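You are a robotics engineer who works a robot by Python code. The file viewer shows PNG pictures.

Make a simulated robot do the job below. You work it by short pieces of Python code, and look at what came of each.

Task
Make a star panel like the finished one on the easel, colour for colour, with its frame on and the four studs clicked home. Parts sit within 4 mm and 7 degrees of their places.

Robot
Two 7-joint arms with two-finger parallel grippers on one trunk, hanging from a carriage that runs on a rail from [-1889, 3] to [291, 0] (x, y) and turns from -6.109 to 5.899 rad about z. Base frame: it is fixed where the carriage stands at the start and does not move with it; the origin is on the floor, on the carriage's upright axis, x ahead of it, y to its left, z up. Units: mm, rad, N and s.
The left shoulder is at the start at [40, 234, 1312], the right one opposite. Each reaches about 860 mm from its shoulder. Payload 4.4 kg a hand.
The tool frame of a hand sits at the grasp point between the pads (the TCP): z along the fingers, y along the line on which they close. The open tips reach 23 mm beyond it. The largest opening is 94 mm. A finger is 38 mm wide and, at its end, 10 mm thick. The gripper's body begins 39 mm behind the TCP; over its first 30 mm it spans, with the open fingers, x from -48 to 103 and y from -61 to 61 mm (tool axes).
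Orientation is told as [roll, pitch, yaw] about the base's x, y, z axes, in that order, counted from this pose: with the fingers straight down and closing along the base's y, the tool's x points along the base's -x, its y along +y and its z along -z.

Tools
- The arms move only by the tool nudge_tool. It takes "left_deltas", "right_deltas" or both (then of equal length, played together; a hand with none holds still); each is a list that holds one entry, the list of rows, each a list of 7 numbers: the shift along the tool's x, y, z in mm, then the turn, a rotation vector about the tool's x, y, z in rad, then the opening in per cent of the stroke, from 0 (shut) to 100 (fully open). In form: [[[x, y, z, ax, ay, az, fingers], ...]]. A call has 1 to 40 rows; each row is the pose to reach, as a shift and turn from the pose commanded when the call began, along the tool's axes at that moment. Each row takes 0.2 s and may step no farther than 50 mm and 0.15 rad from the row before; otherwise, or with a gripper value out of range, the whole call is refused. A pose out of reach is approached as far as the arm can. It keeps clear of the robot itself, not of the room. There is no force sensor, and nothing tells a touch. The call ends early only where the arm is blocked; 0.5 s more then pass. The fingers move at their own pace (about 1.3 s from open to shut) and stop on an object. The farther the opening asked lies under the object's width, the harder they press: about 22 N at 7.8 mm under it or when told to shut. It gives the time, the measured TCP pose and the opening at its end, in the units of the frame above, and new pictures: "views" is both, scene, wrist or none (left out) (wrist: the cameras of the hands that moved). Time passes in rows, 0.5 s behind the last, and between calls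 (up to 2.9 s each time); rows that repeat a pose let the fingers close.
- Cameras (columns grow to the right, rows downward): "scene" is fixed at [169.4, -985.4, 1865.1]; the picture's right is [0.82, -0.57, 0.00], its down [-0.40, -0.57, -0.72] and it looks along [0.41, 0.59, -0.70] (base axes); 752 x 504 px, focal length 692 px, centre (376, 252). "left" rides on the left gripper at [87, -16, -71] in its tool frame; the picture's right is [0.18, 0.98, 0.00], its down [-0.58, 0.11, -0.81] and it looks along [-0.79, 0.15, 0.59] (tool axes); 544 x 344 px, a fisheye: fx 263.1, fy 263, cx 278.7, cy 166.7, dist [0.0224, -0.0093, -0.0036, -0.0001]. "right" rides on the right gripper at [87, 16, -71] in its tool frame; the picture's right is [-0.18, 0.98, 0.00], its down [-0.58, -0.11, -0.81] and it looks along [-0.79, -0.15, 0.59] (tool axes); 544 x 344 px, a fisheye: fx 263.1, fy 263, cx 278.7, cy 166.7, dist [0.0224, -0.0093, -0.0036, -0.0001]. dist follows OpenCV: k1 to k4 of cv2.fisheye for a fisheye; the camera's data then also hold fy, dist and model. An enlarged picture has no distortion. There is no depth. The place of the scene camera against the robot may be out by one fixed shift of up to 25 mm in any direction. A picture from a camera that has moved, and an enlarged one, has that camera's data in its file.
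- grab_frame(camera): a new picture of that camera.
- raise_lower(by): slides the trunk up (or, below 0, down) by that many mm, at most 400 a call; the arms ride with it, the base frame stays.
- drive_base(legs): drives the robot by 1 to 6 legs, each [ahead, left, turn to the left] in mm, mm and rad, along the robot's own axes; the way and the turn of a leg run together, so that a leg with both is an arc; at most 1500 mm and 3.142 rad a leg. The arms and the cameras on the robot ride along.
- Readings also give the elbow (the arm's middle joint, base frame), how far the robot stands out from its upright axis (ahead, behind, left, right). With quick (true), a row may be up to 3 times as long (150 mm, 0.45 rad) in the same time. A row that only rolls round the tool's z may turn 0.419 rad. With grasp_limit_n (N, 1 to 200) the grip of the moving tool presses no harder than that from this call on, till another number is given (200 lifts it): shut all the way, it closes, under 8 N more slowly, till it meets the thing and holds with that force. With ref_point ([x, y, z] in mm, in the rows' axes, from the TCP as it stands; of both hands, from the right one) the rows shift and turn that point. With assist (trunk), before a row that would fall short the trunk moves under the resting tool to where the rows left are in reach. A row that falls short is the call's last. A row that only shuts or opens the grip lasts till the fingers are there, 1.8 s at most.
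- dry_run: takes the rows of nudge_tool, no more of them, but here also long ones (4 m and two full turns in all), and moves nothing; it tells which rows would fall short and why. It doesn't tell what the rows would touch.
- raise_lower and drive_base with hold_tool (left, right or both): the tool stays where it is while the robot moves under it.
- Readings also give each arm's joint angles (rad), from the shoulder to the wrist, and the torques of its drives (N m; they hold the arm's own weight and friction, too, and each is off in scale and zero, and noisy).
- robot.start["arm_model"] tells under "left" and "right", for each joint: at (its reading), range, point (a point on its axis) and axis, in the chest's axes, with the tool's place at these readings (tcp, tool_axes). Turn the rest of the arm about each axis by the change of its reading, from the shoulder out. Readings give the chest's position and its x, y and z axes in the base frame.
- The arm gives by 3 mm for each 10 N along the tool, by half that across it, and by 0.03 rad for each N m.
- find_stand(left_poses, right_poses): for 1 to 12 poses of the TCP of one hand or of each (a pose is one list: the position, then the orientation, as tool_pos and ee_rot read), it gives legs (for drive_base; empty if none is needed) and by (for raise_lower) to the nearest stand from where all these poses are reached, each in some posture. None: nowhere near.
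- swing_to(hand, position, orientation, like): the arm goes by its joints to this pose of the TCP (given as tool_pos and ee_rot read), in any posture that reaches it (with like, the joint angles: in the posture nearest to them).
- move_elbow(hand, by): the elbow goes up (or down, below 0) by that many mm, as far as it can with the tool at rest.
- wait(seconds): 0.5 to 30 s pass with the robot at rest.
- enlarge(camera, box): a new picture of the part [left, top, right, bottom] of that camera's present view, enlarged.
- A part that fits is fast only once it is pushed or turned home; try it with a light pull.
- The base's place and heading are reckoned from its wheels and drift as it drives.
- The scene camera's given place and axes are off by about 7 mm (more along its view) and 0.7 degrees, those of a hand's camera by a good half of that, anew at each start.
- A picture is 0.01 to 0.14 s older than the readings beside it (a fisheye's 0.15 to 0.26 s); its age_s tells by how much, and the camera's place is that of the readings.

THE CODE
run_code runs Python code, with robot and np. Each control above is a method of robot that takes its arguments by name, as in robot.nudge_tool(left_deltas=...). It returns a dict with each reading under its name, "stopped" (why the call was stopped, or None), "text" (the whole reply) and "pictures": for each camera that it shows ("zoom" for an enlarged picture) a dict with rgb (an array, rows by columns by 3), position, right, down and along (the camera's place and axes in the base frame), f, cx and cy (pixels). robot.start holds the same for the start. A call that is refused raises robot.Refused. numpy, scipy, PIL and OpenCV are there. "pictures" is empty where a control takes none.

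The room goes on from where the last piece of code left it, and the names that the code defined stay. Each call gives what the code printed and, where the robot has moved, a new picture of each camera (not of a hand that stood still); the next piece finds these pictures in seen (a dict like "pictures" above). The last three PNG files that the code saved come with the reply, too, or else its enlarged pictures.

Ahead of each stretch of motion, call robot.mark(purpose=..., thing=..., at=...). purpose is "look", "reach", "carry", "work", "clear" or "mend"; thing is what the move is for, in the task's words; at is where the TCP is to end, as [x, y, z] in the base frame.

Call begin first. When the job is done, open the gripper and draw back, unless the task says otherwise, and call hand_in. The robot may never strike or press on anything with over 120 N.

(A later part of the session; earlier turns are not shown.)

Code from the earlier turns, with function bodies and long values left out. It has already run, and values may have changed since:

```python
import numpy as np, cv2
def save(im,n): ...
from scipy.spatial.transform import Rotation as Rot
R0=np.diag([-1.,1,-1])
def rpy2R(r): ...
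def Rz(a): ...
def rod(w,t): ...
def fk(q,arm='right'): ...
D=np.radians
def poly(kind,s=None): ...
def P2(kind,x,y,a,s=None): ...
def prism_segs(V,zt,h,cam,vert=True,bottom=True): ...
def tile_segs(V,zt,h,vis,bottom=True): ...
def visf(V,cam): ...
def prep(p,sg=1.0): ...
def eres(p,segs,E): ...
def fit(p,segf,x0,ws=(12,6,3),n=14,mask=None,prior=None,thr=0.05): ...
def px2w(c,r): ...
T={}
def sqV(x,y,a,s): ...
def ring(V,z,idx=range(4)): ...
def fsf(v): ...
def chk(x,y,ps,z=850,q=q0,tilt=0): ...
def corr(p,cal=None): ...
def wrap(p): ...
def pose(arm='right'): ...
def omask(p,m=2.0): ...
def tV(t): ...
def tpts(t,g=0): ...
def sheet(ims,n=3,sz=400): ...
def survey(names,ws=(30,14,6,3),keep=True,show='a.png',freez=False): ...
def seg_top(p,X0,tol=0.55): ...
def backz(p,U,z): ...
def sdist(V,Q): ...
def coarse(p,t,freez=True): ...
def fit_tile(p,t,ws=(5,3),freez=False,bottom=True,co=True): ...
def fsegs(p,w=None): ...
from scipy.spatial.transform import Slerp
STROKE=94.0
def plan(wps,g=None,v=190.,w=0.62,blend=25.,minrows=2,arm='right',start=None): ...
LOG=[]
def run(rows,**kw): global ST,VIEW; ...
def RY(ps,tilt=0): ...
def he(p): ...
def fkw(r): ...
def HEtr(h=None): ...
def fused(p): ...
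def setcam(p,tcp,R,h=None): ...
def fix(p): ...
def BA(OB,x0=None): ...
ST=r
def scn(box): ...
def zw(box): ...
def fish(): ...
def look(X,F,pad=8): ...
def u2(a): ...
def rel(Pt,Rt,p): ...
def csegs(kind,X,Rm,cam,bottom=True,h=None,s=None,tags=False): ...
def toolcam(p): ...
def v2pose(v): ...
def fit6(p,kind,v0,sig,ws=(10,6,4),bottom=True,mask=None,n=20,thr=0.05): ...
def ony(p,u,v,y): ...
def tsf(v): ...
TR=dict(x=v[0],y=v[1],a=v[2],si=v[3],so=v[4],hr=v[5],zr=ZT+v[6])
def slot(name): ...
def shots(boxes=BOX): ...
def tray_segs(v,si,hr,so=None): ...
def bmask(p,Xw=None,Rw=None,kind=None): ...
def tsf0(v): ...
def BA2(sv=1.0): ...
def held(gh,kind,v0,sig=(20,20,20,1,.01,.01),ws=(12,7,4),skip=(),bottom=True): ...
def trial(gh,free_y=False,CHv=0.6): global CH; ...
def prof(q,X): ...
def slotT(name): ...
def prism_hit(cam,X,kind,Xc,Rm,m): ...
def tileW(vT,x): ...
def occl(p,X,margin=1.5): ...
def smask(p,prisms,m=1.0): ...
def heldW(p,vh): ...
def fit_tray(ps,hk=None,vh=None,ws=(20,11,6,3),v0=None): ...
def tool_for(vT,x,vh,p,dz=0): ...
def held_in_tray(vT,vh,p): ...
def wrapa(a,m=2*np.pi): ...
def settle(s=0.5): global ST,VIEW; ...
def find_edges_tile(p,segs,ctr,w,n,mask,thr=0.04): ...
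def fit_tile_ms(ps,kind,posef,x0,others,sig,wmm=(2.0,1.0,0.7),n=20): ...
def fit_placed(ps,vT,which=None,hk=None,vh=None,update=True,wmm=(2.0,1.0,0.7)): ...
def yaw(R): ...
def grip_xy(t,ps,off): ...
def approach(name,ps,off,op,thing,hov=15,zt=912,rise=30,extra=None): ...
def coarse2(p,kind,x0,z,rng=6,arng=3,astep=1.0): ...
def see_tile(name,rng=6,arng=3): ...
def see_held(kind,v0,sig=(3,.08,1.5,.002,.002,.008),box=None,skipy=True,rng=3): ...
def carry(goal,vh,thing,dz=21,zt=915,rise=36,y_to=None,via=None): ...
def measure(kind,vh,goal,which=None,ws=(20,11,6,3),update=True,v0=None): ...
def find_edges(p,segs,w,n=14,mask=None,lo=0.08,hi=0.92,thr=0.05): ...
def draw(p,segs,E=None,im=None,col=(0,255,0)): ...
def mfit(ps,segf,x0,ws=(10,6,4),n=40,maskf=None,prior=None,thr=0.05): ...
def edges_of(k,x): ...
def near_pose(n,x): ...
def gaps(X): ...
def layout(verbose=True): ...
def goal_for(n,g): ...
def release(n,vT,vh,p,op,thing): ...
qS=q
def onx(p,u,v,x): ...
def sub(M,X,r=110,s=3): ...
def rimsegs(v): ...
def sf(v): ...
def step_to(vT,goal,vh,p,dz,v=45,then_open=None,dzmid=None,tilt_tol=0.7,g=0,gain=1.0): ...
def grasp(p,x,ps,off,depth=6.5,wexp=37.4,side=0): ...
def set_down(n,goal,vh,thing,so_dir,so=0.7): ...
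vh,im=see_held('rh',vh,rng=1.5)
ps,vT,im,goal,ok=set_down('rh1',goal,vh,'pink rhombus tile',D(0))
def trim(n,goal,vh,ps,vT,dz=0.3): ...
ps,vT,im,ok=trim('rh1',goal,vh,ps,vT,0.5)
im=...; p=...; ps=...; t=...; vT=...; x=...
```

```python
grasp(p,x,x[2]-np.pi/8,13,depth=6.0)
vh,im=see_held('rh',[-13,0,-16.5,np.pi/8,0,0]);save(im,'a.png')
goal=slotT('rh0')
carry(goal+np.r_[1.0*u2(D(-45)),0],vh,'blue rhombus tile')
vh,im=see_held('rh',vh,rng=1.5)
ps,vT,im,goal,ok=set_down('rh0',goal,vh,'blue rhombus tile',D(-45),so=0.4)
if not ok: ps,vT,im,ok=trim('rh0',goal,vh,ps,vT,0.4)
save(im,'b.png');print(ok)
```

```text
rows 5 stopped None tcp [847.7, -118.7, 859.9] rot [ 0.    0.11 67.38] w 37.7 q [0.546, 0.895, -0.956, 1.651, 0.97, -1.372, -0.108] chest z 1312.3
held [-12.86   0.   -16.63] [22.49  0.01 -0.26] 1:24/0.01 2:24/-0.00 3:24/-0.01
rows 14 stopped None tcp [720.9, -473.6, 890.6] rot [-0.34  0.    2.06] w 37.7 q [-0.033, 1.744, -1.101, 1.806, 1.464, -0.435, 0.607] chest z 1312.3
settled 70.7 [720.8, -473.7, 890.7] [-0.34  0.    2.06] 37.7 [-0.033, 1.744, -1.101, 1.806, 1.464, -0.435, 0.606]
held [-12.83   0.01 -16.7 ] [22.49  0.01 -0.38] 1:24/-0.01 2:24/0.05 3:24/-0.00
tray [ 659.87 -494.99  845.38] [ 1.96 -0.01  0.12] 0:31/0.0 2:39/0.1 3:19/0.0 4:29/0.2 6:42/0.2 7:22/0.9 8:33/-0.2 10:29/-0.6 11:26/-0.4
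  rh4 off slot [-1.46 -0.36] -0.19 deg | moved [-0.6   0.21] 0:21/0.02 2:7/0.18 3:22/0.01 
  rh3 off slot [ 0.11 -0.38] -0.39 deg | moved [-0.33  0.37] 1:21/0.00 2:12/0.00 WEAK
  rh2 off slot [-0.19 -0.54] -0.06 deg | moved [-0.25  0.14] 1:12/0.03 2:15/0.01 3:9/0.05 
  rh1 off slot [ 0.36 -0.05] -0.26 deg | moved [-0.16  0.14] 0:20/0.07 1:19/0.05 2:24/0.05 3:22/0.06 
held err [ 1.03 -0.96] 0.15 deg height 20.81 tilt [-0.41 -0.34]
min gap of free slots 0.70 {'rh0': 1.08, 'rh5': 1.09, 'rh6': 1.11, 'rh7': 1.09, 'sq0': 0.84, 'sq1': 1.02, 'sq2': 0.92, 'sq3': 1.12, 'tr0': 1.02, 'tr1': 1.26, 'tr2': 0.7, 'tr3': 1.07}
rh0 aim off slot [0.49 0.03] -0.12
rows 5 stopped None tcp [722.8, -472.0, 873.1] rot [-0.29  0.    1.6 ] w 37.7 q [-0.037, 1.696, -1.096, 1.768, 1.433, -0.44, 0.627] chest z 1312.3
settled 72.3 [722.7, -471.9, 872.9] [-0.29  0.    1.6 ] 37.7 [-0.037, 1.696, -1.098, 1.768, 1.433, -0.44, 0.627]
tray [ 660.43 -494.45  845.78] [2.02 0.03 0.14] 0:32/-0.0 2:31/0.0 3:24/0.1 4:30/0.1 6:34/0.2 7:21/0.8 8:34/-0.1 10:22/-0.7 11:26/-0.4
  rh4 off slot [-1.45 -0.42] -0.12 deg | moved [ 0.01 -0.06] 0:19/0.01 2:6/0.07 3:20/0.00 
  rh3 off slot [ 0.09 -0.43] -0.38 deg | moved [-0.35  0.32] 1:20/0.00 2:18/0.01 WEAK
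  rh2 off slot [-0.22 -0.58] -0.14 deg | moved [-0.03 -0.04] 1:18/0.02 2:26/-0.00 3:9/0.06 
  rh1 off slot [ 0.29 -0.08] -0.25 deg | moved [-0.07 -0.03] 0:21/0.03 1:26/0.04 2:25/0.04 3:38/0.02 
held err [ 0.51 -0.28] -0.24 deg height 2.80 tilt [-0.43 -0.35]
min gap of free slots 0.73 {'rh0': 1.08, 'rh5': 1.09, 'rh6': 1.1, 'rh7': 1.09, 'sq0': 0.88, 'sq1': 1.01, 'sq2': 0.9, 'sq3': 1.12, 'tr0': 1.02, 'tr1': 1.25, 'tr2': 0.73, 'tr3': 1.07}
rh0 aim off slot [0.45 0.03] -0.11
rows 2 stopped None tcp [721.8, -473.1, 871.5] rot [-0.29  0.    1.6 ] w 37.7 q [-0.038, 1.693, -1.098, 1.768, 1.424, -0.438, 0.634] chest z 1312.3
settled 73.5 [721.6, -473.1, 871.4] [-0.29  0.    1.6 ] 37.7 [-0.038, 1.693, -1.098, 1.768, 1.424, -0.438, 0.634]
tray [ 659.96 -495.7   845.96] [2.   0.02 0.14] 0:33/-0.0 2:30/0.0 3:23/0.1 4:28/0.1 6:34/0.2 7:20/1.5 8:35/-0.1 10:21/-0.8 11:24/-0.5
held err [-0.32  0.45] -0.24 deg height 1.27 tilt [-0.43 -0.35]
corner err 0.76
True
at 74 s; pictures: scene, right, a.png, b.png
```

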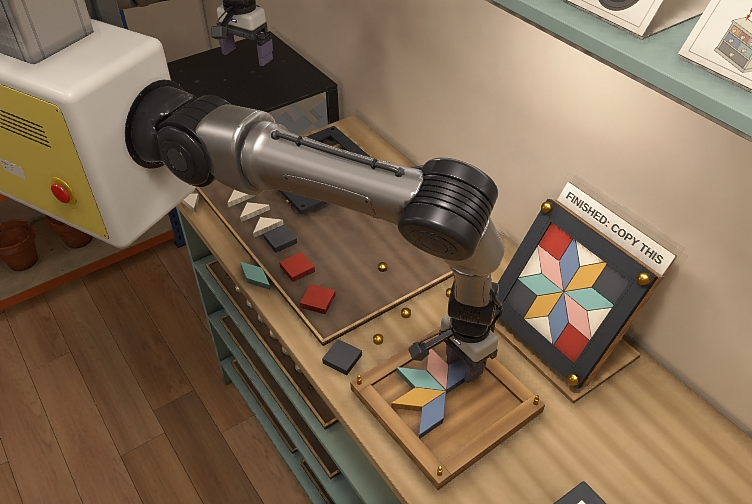

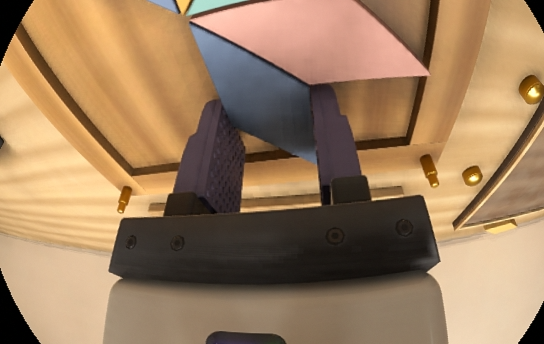

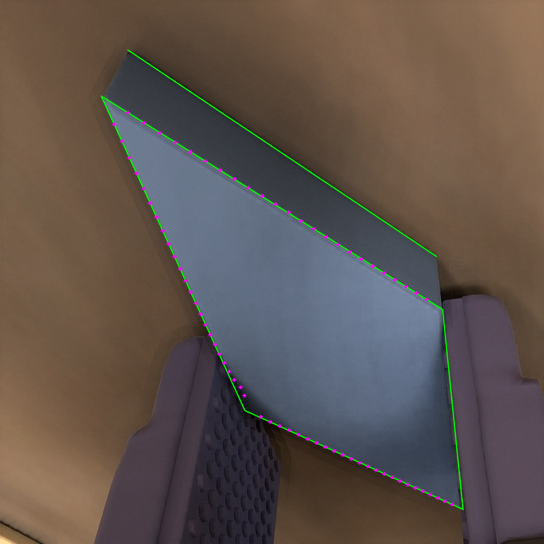

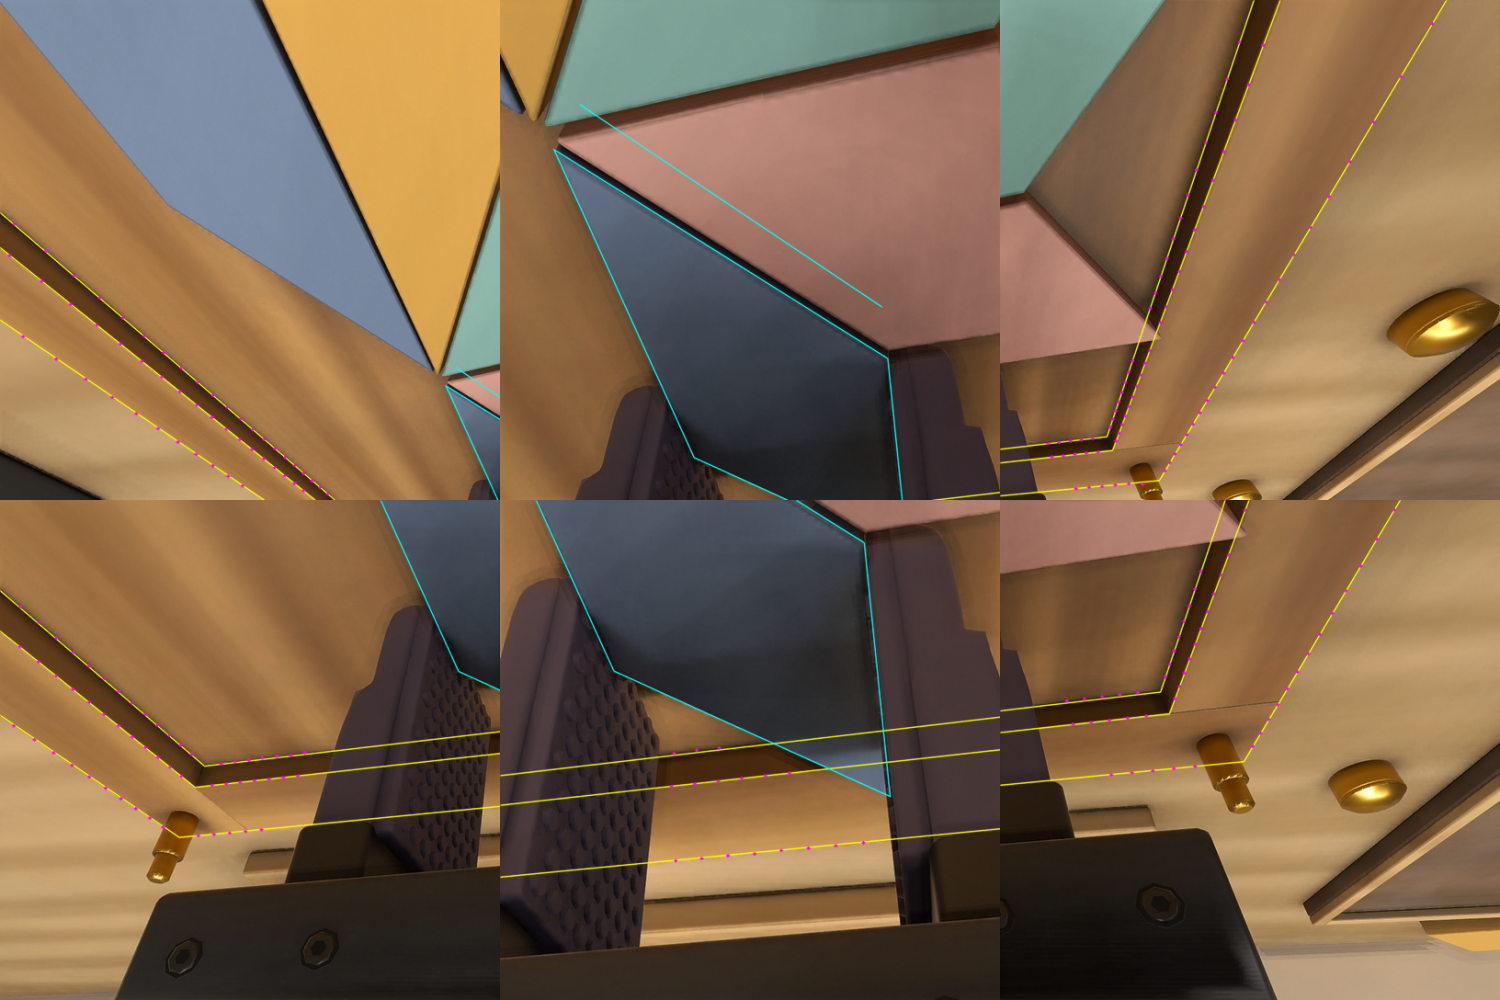

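```python
ps,vT,im=release('rh0',vT,vh,ps[0],47,'blue rhombus tile')
def hand_wire(r,rad=42,hl=39):
    q=r['right_joint angles'];p_,R_,pts,ax=fk(q);A=np.array(r['chest axes']).T;c=np.array(r['chest position'])
    P=np.array(r['right_tool_pos']);R=rpy2R(r['right_ee_rot'])@R0;w=P+R@[0,0,162.];a6=A@ax[5];S=[]
    e1=np.cross(a6,[0,0,1.]);e1/=np.linalg.norm(e1);e2=np.cross(a6,e1);th=np.linspace(0,2*np.pi,25)
    for s in(-1,1):
        C=[w+s*hl*a6+rad*(np.cos(t_)*e1+np.sin(t_)*e2) for t_ in th];S+=list(zip(C[:-1],C[1:]))
    def box(lo,hi):
        V=np.array([[lo[0],lo[1]],[hi[0],lo[1]],[hi[0],hi[1]],[lo[0],hi[1]]],float)
        L=ring(V,lo[2])+ring(V,hi[2])+[(np.r_[v_,lo[2]],np.r_[v_,hi[2]]) for v_ in V];return [(P+R@a_,P+R@b_) for a_,b_ in L]
    C=[P+R@[43*np.cos(t_),43*np.sin(t_),100] for t_ in th]
    return S+box([-26.5,-47,39],[26.5,47,59])+box([26,-22,55],[48,22,105])+list(zip(C[:-1],C[1:]))
q=scn([420,270,530,390]);rT=[l for l in LOG if abs(l['right_tool_pos'][0]-920.2)<0.2][0]
save(np.vstack([draw(q,hand_wire(ST)),draw(qS,hand_wire(rT))]),'a.png')
```

```text
rows 1 stopped None tcp [721.6, -473.1, 871.4] rot [-0.29  0.    1.6 ] w 46.9 q [-0.038, 1.693, -1.098, 1.768, 1.424, -0.438, 0.634] chest z 1312.3
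tray [ 659.96 -495.63  846.01] [1.99 0.02 0.15] 0:33/-0.0 2:30/0.0 3:22/0.1 4:28/0.2 6:34/0.1 7:19/2.0 8:35/-0.1 10:21/-0.7 11:23/-0.5
  rh4 off slot [-1.44 -0.43] -0.10 deg | moved [ 0.01 -0.01] 0:19/0.01 2:6/0.05 3:20/0.01 
  rh3 off slot [ 0.09 -0.42] -0.39 deg | moved [-0.35  0.33] 1:20/0.00 2:18/0.00 WEAK
  rh2 off slot [-0.23 -0.57] -0.12 deg | moved [-0.01  0.01] 1:19/0.02 2:26/-0.00 3:10/0.08 
  rh1 off slot [ 0.28 -0.08] -0.25 deg | moved [-0.01  0.  ] 0:23/0.01 1:26/0.04 2:27/0.02 3:42/0.01 
  rh0 off slot [0.28 0.45] -0.39 deg | moved [ 0.14 -0.03] 0:33/0.10 1:27/-0.02 2:58/0.00 3:29/-0.01
at 74 s; pictures: scene, right, a.png
```

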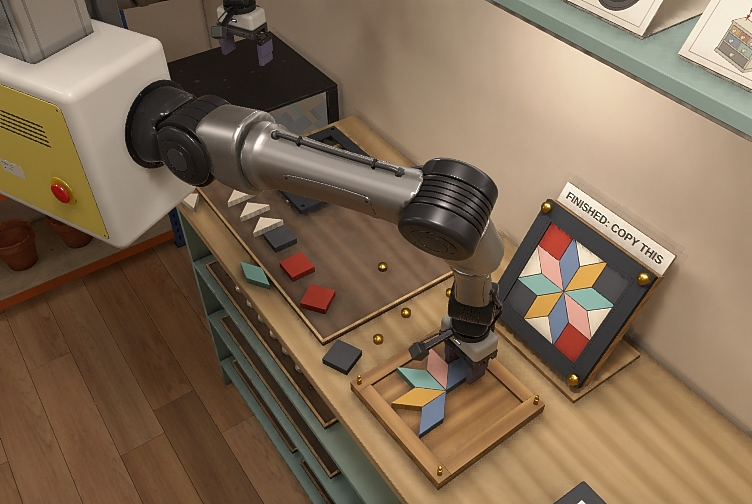

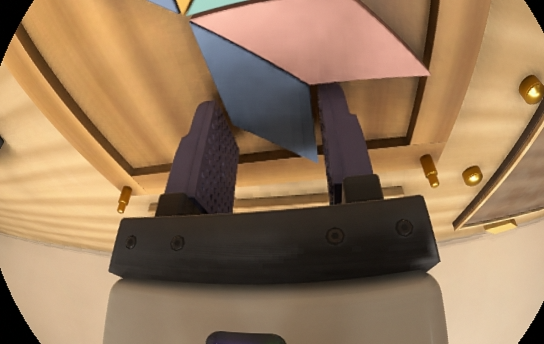

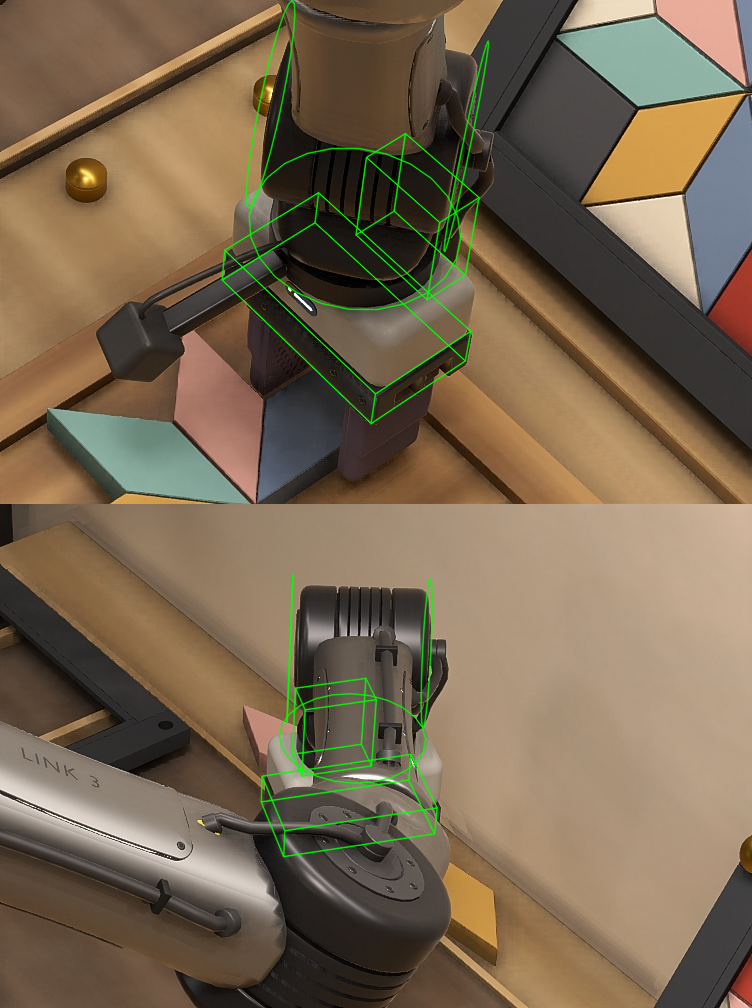

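```python
def go(w,g,blend=22,v=190,**kw):
    rows=plan(w,g=g,blend=blend,v=v,**kw);dr=robot.dry_run(right_deltas=[rows])['text']
    if 'every row is in reach' not in dr: print(dr);raise RuntimeError('reach')
    run(rows)
t=T['yelW'];t.update(x=996.7,y=-148.7,a=D(74.25),z=834.9);psw=t['a']-np.pi/8
H=np.array([t['x'],t['y']])-13*u2(psw)+9*u2(psw+np.pi/2)
robot.mark(purpose="reach",thing="yellow rhombus tile",at=[H[0],H[1],854.3])
P,R=pose();Hh=H-[5,0]
go([(P+[0,0,30],R),([735,-430,914],RY(D(7))),([820,-260,912],RY(D(36))),(np.r_[Hh-[35,12],888],RY(psw-0.03)),(np.r_[Hh,834.9+22.8+11],RY(psw))],g=[(0,46.9),(0.25,63)],v=170)
settle()
p,x,im=see_tile('yelW');save(im,'a.png')
e1=zw([60,30,260,230]);ZTB=x[3]-15.9
def lines(xs,z): return [(np.array([xx,-300,z]),np.array([xx,150,z])) for xx in xs]
e2=zw([280,0,440,160])
save(sheet([draw(e1,lines((1036,1042,1048),ZTB)),draw(e2,lines((960.5,966.5),ZTB+12))],2,750),'b.png')
```

```text
rows 17 stopped None tcp [974.6, -152.1, 868.3] rot [ 0.23  0.11 52.14] w 62.7 q [0.726, 0.77, -0.885, 1.155, 1.04, -1.372, -0.237] chest z 1311.4
settled 78.7 [974.5, -151.9, 868.1] [ 0.11  0.11 52.14] 62.7 [0.726, 0.77, -0.885, 1.155, 1.04, -1.372, -0.236]
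yelW seen d [0.19 0.44] da -0.05 dz -0.08 0:20/-0.00 1:20/-0.01 2:20/0.05 3:20/-0.01
at 79 s; pictures: scene, right, a.png, b.png
```

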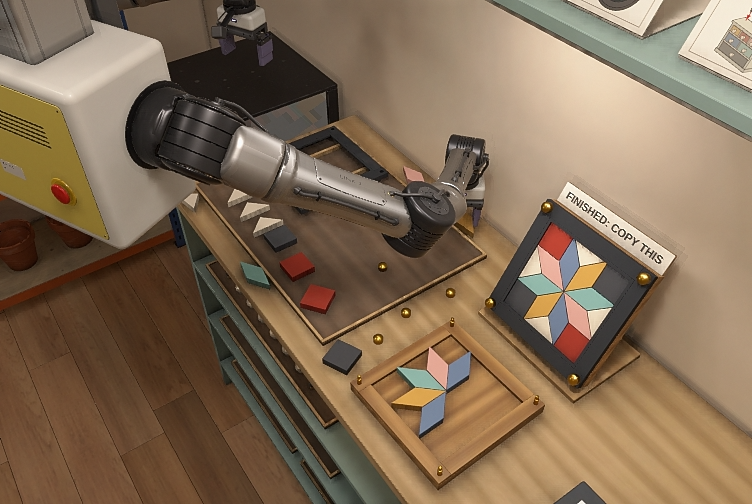

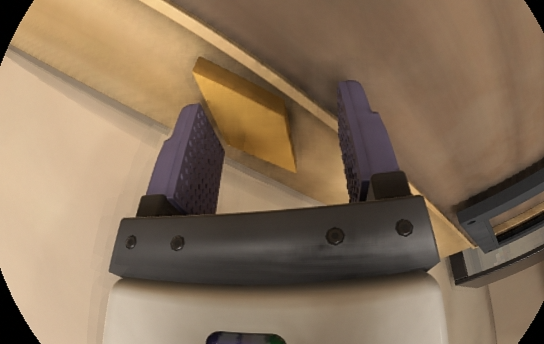

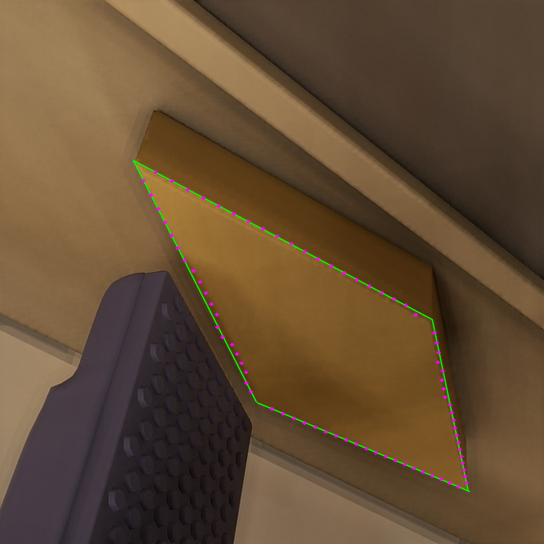

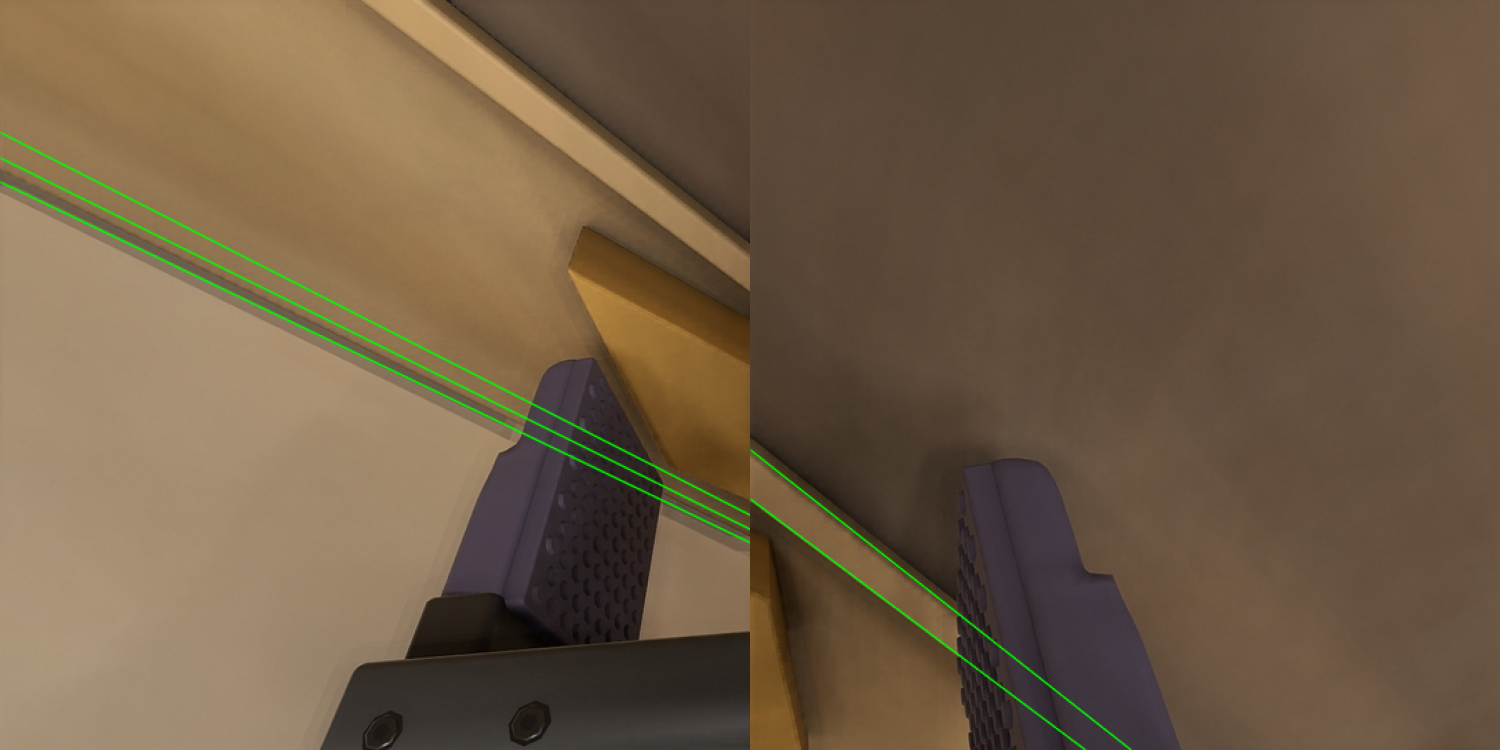

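```python
def lower_on(p,x,ps,off,side,depth,mid=4.0):
    xy=x[:2]+off*u2(ps)+side*u2(ps+np.pi/2);rv=Rot.from_matrix(RY(ps)@p['R'].T).as_rotvec();Rt=Rz(rv[2])@p['R'] if np.linalg.norm(rv[:2])<D(0.5) else RY(ps)
    w=[rel(np.r_[xy,x[3]+22.8-depth],Rt,p)]
    if mid: w=[rel(np.r_[xy,x[3]+22.8+mid],Rt,p)]+w
    run(plan(w,g=ST['right_gripper_width'],v=30,minrows=2,blend=2));settle()
def in_hand(p,x):
    Rh=p['R']@R0;X=Rh.T@(np.r_[x[:2],x[3]]-p['tcp']);print('tile in hand axes',X,'depth %.2f'%(22.8+X[2]),'yaw',np.degrees(wrapa(x[2]-yaw(p['R']),np.pi)).round(1));return X
psw=x[2]-np.pi/8
lower_on(p,x,psw,-13,8,3.6)
p,x,im=see_tile('yelW');X=in_hand(p,x);save(im,'a.png')
```

```text
rows 6 stopped None tcp [983.7, -153.1, 855.1] rot [ 0.46  0.   51.74] w 62.7 q [0.738, 0.737, -0.885, 1.068, 1.037, -1.344, -0.279] chest z 1311.5
settled 80.6 [983.6, -153.1, 855.1] [ 0.29  0.11 51.68] 62.6 [0.738, 0.737, -0.885, 1.068, 1.037, -1.344, -0.278]
yelW seen d [-0.46  0.14] da 0.01 dz -0.79 0:20/0.04 1:20/-0.00 2:20/-0.00 3:20/-0.02
tile in hand axes [ 12.75  -7.21 -21.05] depth 1.75 yaw 22.5
at 81 s; pictures: scene, right, a.png
```

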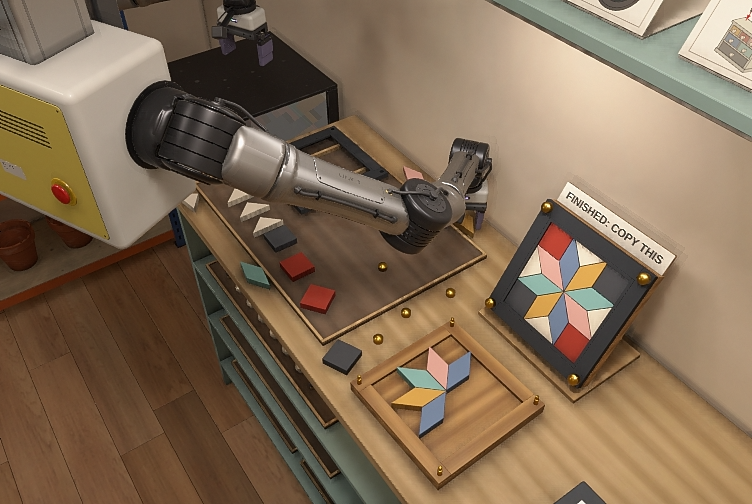

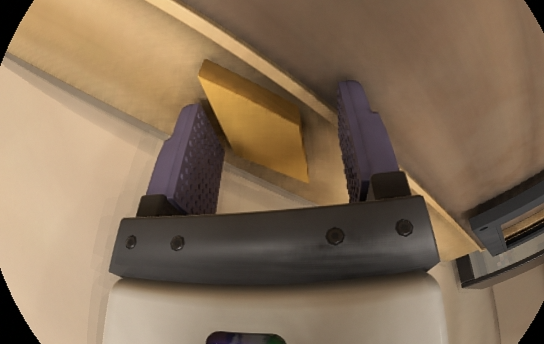

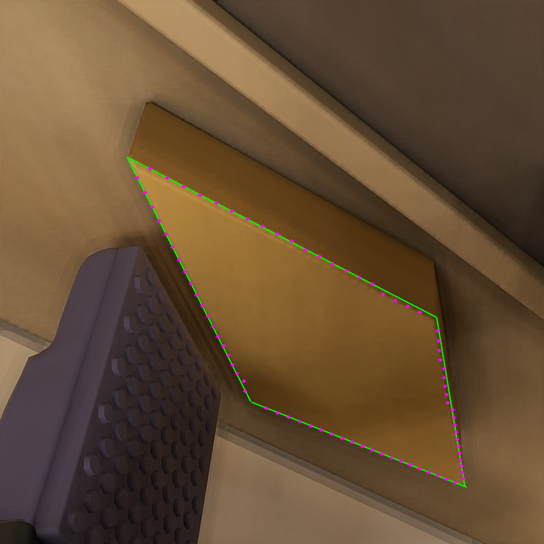

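```python
def refit_full(p,x,kind='rh'):
    S,tg=csegs(kind,np.r_[x[:2],x[3]],Rz(x[2]),p['position'],True,tags=True);bt=[i for k,i in tg if k=='bot']
    sf=lambda v:csegs(kind,np.r_[v[:2],v[3]],Rz(v[2]),p['position'],bt)
    v,E,res=fit(p,sf,x,ws=(6,4,3),n=24,mask=omask(p,1.0),thr=0.02);k=np.array([e[0] for e in E])
    print(v,' '.join('%s:%d/%.1f'%(tg[i],(k==i).sum(),np.median(res[k==i])) for i in range(len(tg)) if (k==i).any()));return v,draw(p,sf(v),E,im=np.clip(p['rgb']*1.6,0,255).astype(np.uint8))
v,im=refit_full(p,x);in_hand(p,v)
e2=zw([310,90,400,180])
save(sheet([im,draw(e2,lines((960.1,966.1),v[3]-4)+fsegs(e2),im=np.clip(e2['rgb']*1.8,0,255).astype(np.uint8))],2,800),'a.png')
print(ST['right_joint torques'],LOG[-2]['right_joint torques'])
```

```text
[ 995.85 -148.87    1.29  834.46] ('near', 0):24/0.2 ('near', 1):24/0.9 ('far', 2):24/0.1 ('far', 3):24/-0.0 ('bot', 1):24/-0.5
tile in hand axes [ 12.25  -7.1  -20.7 ] depth 2.10 yaw 22.5
[14.87, 7.4, 5.6, 3.12, -0.03, 0.33, 0.14] [16.03, 8.44, 6.65, 3.72, 0.04, 0.12, 0.12]
at 81 s; pictures: a.png
```

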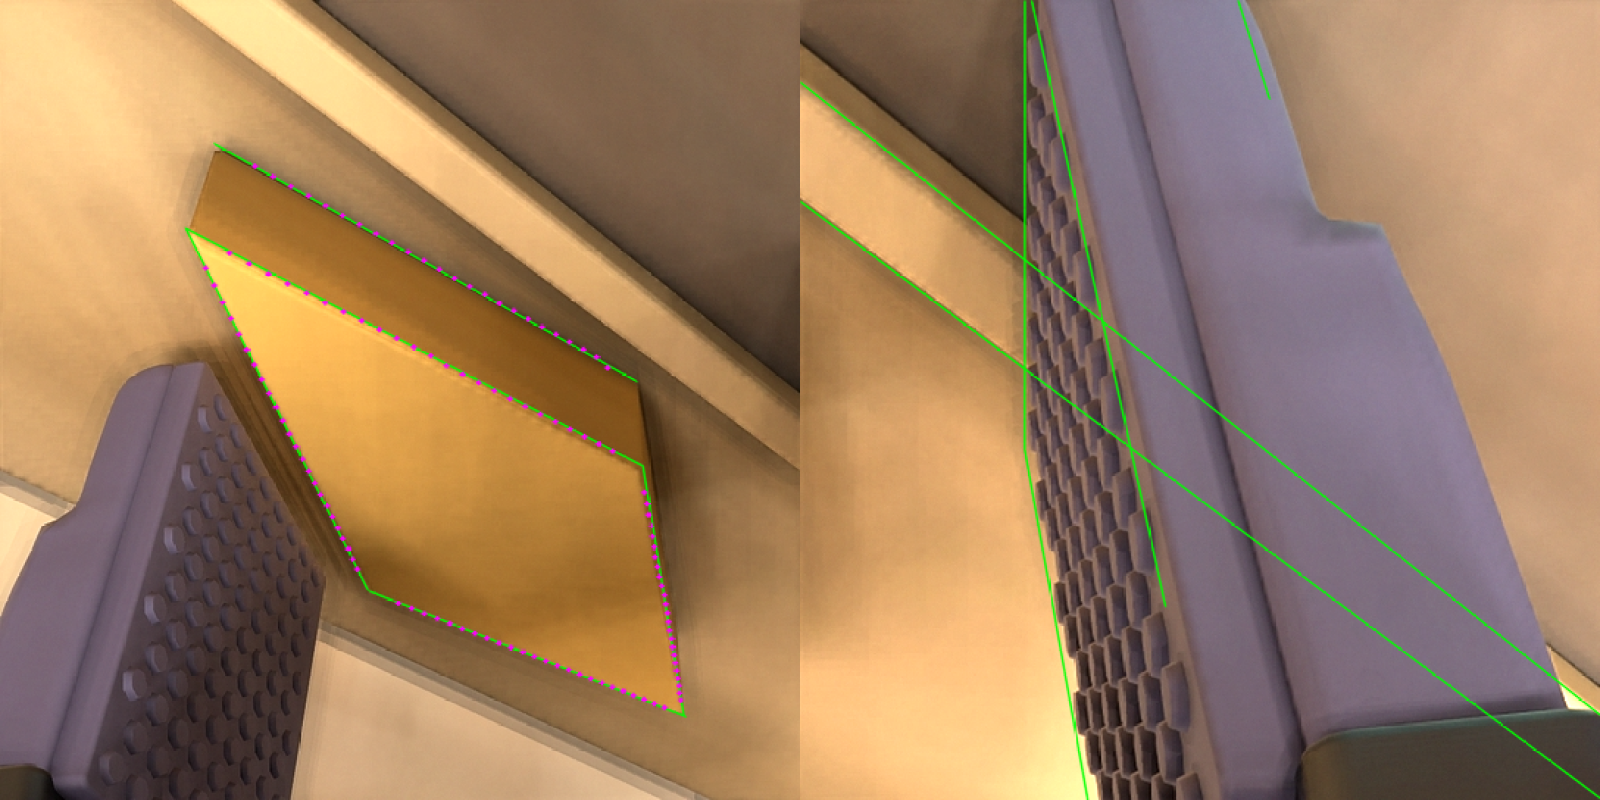

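```python
run([[0,0,0.85,0,0,0,62.7/94*100],[0,0,1.7,0,0,0,62.7/94*100]]);settle()
p,x,im=see_tile('yelW');v,im=refit_full(p,x);X=in_hand(p,v);print(ST['right_joint torques']);save(im,'a.png')
```

```text
rows 2 stopped None tcp [983.9, -153.2, 855.0] rot [ 0.57 -0.06 51.85] w 62.7 q [0.74, 0.735, -0.885, 1.065, 1.04, -1.344, -0.283] chest z 1311.4
settled 81.6 [983.9, -153.2, 854.9] [ 0.69 -0.06 51.85] 62.7 [0.74, 0.735, -0.885, 1.063, 1.04, -1.344, -0.284]
yelW seen d [-0.25  0.53] da -0.06 dz 0.36 0:20/0.02 1:20/-0.01 2:20/0.02 3:20/-0.01
[ 996.09 -148.45    1.29  835.58] ('near', 0):23/0.1 ('near', 1):24/0.8 ('far', 2):24/0.2 ('far', 3):24/-0.0 ('bot', 1):24/-0.4
tile in hand axes [ 12.15  -6.84 -20.44] depth 2.36 yaw 22.3
[14.51, 7.14, 5.25, 2.38, -0.32, 0.52, 0.18]
at 82 s; pictures: scene, a.png
```

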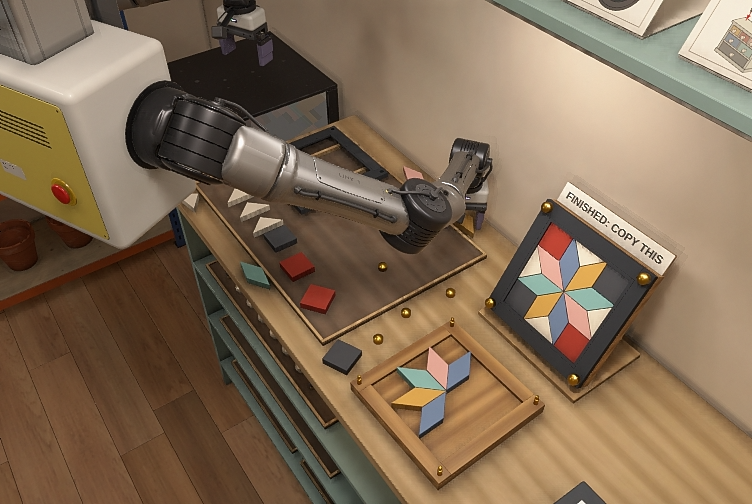

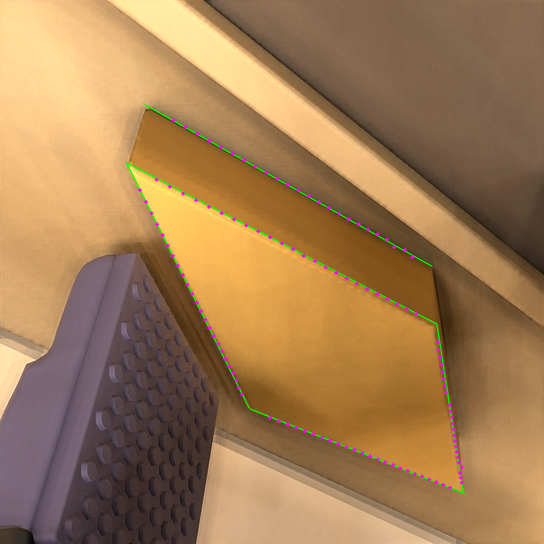

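```python
run([[0,0,-2.0,0,0,0,62.7/94*100],[0,0,-2.0,0,0,0,0]]);print(ST['right_joint torques'])
vh,im=see_held('rh',[12.3,0,-20.4,np.pi/8,0,0],sig=(3,.08,1.5,.004,.004,.008));save(im,'a.png')
```

```text
rows 2 stopped None tcp [984.2, -152.6, 855.2] rot [ 0.4  -0.11 51.45] w 37.5 q [0.738, 0.737, -0.883, 1.068, 1.037, -1.342, -0.274] chest z 1311.3
[13.93, 9.02, 4.97, 2.82, -0.23, 0.08, 0.07]
held [ 12.27   0.01 -21.26] [23.05  0.04 -0.26] 1:24/0.02 2:24/0.01 3:24/-0.02
at 83 s; pictures: scene, right, a.png
```

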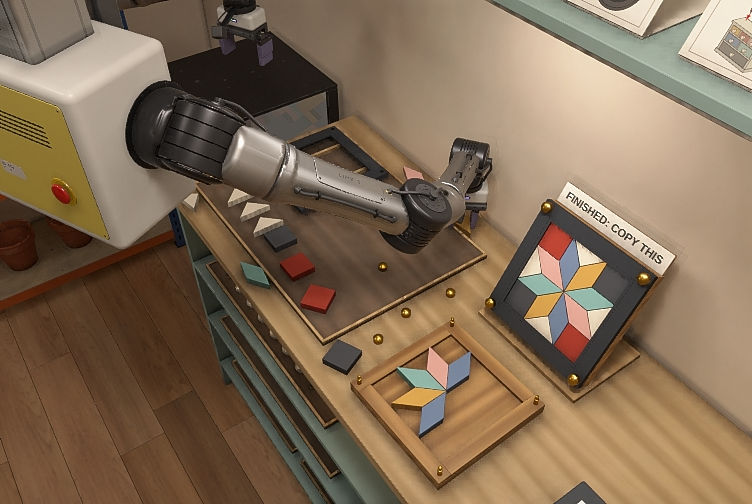

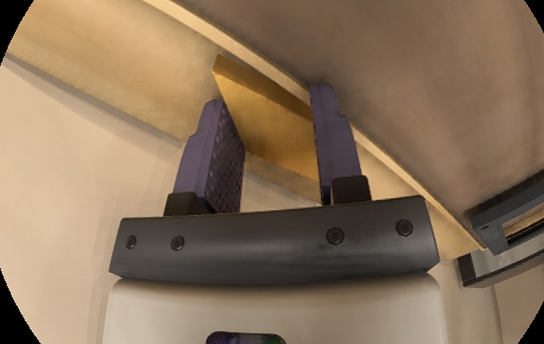

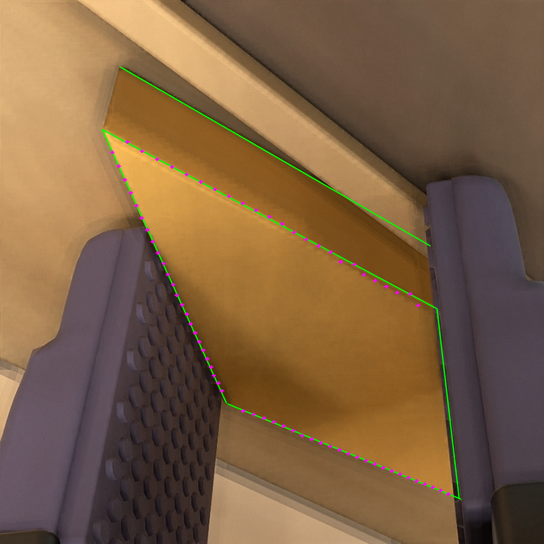

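```python
robot.mark(purpose="carry",thing="yellow rhombus tile",at=[719,-523,874])
P,R=pose();run(plan([(P+[0,0,15],R),(P+[-10,-3,22],R)],g=0,v=50,blend=4))
v1,im=see_held('rh',vh,sig=(3,.08,1.5,.004,.004,.03),rng=2);settle(1.5)
vh,im=see_held('rh',v1,sig=(3,.08,1.5,.004,.004,.03),rng=2);save(im,'a.png')
```

```text
rows 6 stopped None tcp [973.2, -156.2, 875.0] rot [ 0.4  -0.06 51.39] w 37.5 q [0.717, 0.792, -0.869, 1.19, 1.047, -1.388, -0.218] chest z 1311.4
held [ 12.27   0.03 -21.26] [23.16  0.01 -0.61] 1:24/-0.01 2:24/0.02 3:24/-0.03
settled 85.7 [973.4, -156.3, 875.0] [ 0.29 -0.11 51.57] 37.5 [0.719, 0.792, -0.869, 1.19, 1.045, -1.386, -0.218]
held [ 12.2    0.03 -21.22] [23.17 -0.02 -0.64] 1:24/-0.01 2:24/0.03 3:24/-0.02
at 86 s; pictures: scene, right, a.png
```

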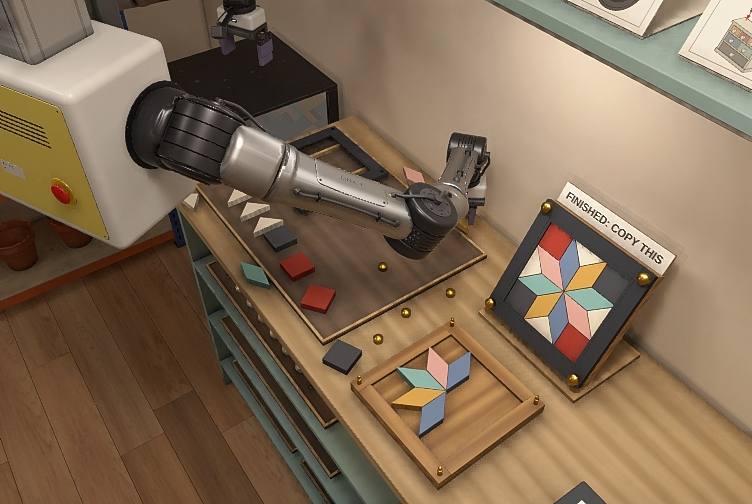

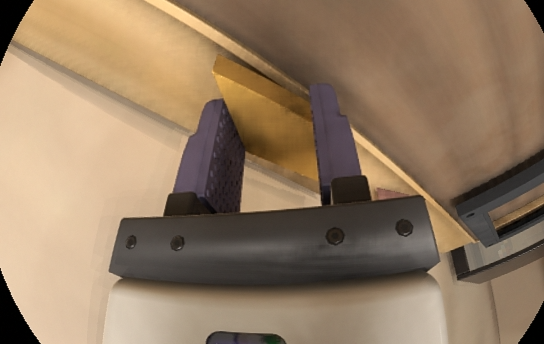

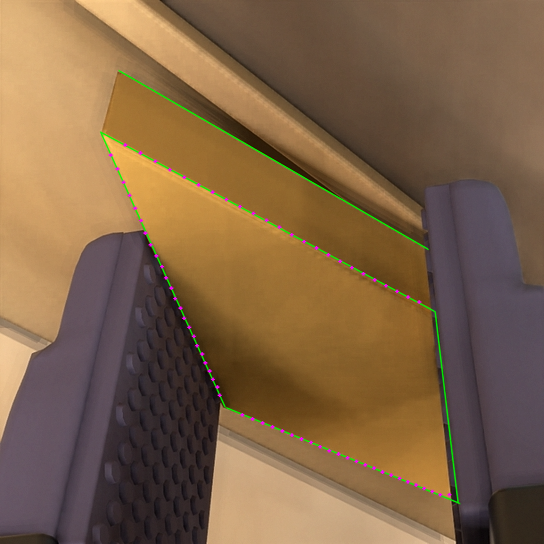

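```python
goal=slotT('rh7');goal[2]-=np.pi
v0=np.array([TR['x'],TR['y'],TR['zr'],TR['a'],0,0]);Pt,Rt=tool_for(v0,goal+np.r_[1.0*u2(D(-90)),0],vh,None,21);P,R=pose()
sl=Slerp([0,1],Rot.from_matrix([R,Rt]))
go([(np.r_[P[:2]+[-35,-12],905],sl(0.06).as_matrix()),([815,-270,922],sl(0.42).as_matrix()),([735,-420,922],sl(0.78).as_matrix()),(Pt+[4,22,16],sl(0.96).as_matrix()),(Pt,Rt)],g=0,v=170)
settle()
vh,im=see_held('rh',vh,rng=1.5,sig=(3,.08,1.5,.004,.004,.02));save(im,'a.png')
ps,vT,im,goal,ok=set_down('rh7',goal,vh,'yellow rhombus tile',D(-90),so=0.4)
if not ok: ps,vT,im,ok=trim('rh7',goal,vh,ps,vT,0.4)
save(im,'b.png');print(ok)
```

```text
rows 17 stopped None tcp [718.5, -520.6, 895.6] rot [  0.29   0.86 136.02] w 37.5 q [0.073, 1.77, -1.264, 1.716, 1.698, -0.379, -2.014] chest z 1312.8
settled 90.1 [718.6, -520.8, 895.5] [  0.46   0.86 136.19] 37.5 [0.073, 1.77, -1.264, 1.716, 1.698, -0.38, -2.014]
held [ 12.8    0.02 -20.93] [22.6   0.45  0.99] 1:24/0.01 2:24/-0.02 3:24/0.01
tray [ 660.15 -492.89  844.43] [2.07 0.28 0.42] 0:2/-0.4 1:23/0.1 2:56/-0.2 3:53/-0.1 4:3/-0.5 5:24/-0.1 6:5/-0.2 7:22/-0.7 8:41/0.3 9:50/0.1
  rh4 off slot [-1.04  0.39] 0.59 deg | moved [0.4  0.81] 1:17/0.02 2:39/0.01 3:16/0.13 
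  rh3 off slot [ 0.44 -0.75] -0.35 deg | moved [0. 0.]  WEAK
  rh2 off slot [-0.47 -0.57] 0.03 deg | moved [-0.25 -0.  ] 2:11/-0.00 WEAK
  rh1 off slot [0.03 0.02] -0.58 deg | moved [-0.25  0.1 ] 0:9/0.03 1:11/0.00 2:6/0.70 
  rh0 off slot [-1.73 -0.55] -0.17 deg | moved [-2.01 -1.  ] 0:1/0.05 1:6/0.01 3:1/0.07 WEAK
held err [ 0.58 -1.89] -0.79 deg height 22.92 tilt [1.63 1.91]
min gap of free slots 0.69 {'rh5': 1.04, 'rh6': 1.04, 'rh7': 1.18, 'sq0': 0.86, 'sq1': 1.0, 'sq2': 1.06, 'sq3': 1.15, 'tr0': 1.05, 'tr1': 1.16, 'tr2': 0.69, 'tr3': 1.13}
rh7 aim off slot [-0.57  0.3 ] -0.15
rows 5 stopped None tcp [716.8, -520.3, 874.2] rot [ -0.86  -1.66 136.71] w 37.5 q [0.101, 1.714, -1.293, 1.649, 1.843, -0.384, -2.183] chest z 1312.8
settled 91.8 [716.8, -520.5, 874.4] [ -0.86  -1.55 136.71] 37.5 [0.101, 1.714, -1.293, 1.651, 1.843, -0.384, -2.182]
tray [ 660.48 -493.72  844.32] [2.03 0.27 0.35] 0:1/-0.3 1:15/0.2 2:60/0.1 3:58/-0.1 4:2/-0.5 5:23/0.0 6:5/-0.1 7:13/-0.3 8:33/0.1 9:46/0.1
  rh4 off slot [-1.21  0.35] 0.77 deg | moved [-0.17 -0.04] 2:8/-0.02 3:11/-0.01 WEAK
  rh3 off slot [ 0.44 -0.75] -0.35 deg | moved [0. 0.]  WEAK
  rh2 off slot [-0.33 -0.57] -0.23 deg | moved [-0.11  0.  ] 2:6/0.00 WEAK
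  rh1 off slot [-0.11  2.06] -0.40 deg | moved [-0.14  2.04] 1:8/0.00 2:18/-0.00 WEAK
  rh0 off slot [0.08 1.29] -0.03 deg | moved [-0.2   0.84] 0:2/0.53 1:17/0.03 3:2/0.08 WEAK
held err [-0.35  0.4 ] -0.10 deg height 2.30 tilt [-0.51  0.07]
min gap of free slots 0.69 {'rh5': 1.04, 'rh6': 1.04, 'rh7': 1.18, 'sq0': 0.86, 'sq1': 1.0, 'sq2': 1.06, 'sq3': 1.15, 'tr0': 1.05, 'tr1': 1.16, 'tr2': 0.69, 'tr3': 1.13}
rh7 aim off slot [-0.57  0.3 ] -0.15
rows 2 stopped None tcp [717.4, -521.4, 874.1] rot [ -0.97  -1.55 136.77] w 37.5 q [0.099, 1.712, -1.295, 1.646, 1.845, -0.379, -2.185] chest z 1312.9
settled 93.1 [717.4, -521.5, 874.1] [ -0.97  -1.55 136.77] 37.5 [0.099, 1.712, -1.295, 1.646, 1.845, -0.38, -2.185]
tray [ 660.88 -493.68  845.15] [2.11 0.31 0.37] 0:1/-0.2 1:14/0.2 2:62/0.0 3:58/-0.1 4:2/-0.4 5:21/-0.0 6:5/-0.0 7:11/-0.4 8:35/0.1 9:45/0.1
held err [-0.52 -0.68] -0.09 deg height 1.14 tilt [-0.51  0.13]
corner err 0.94
rows 2 stopped None tcp [717.9, -521.4, 874.1] rot [ -0.86  -1.55 136.65] w 37.5 q [0.099, 1.71, -1.293, 1.646, 1.84, -0.382, -2.178] chest z 1312.8
settled 94.1 [717.8, -522.1, 872.9] [ -0.86  -1.55 136.65] 37.5 [0.099, 1.71, -1.293, 1.646, 1.84, -0.382, -2.178]
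tray [ 660.77 -493.97  844.6 ] [2.07 0.32 0.41] 1:14/0.1 2:62/0.0 3:56/-0.1 4:2/-0.4 5:21/-0.0 6:5/-0.1 7:12/-0.4 8:34/0.1 9:45/0.1
held err [ 0.06 -0.6 ] -0.13 deg height 1.15 tilt [-0.43  0.16]
corner err 0.70
True
at 94 s; pictures: scene, right, a.png, b.png
```

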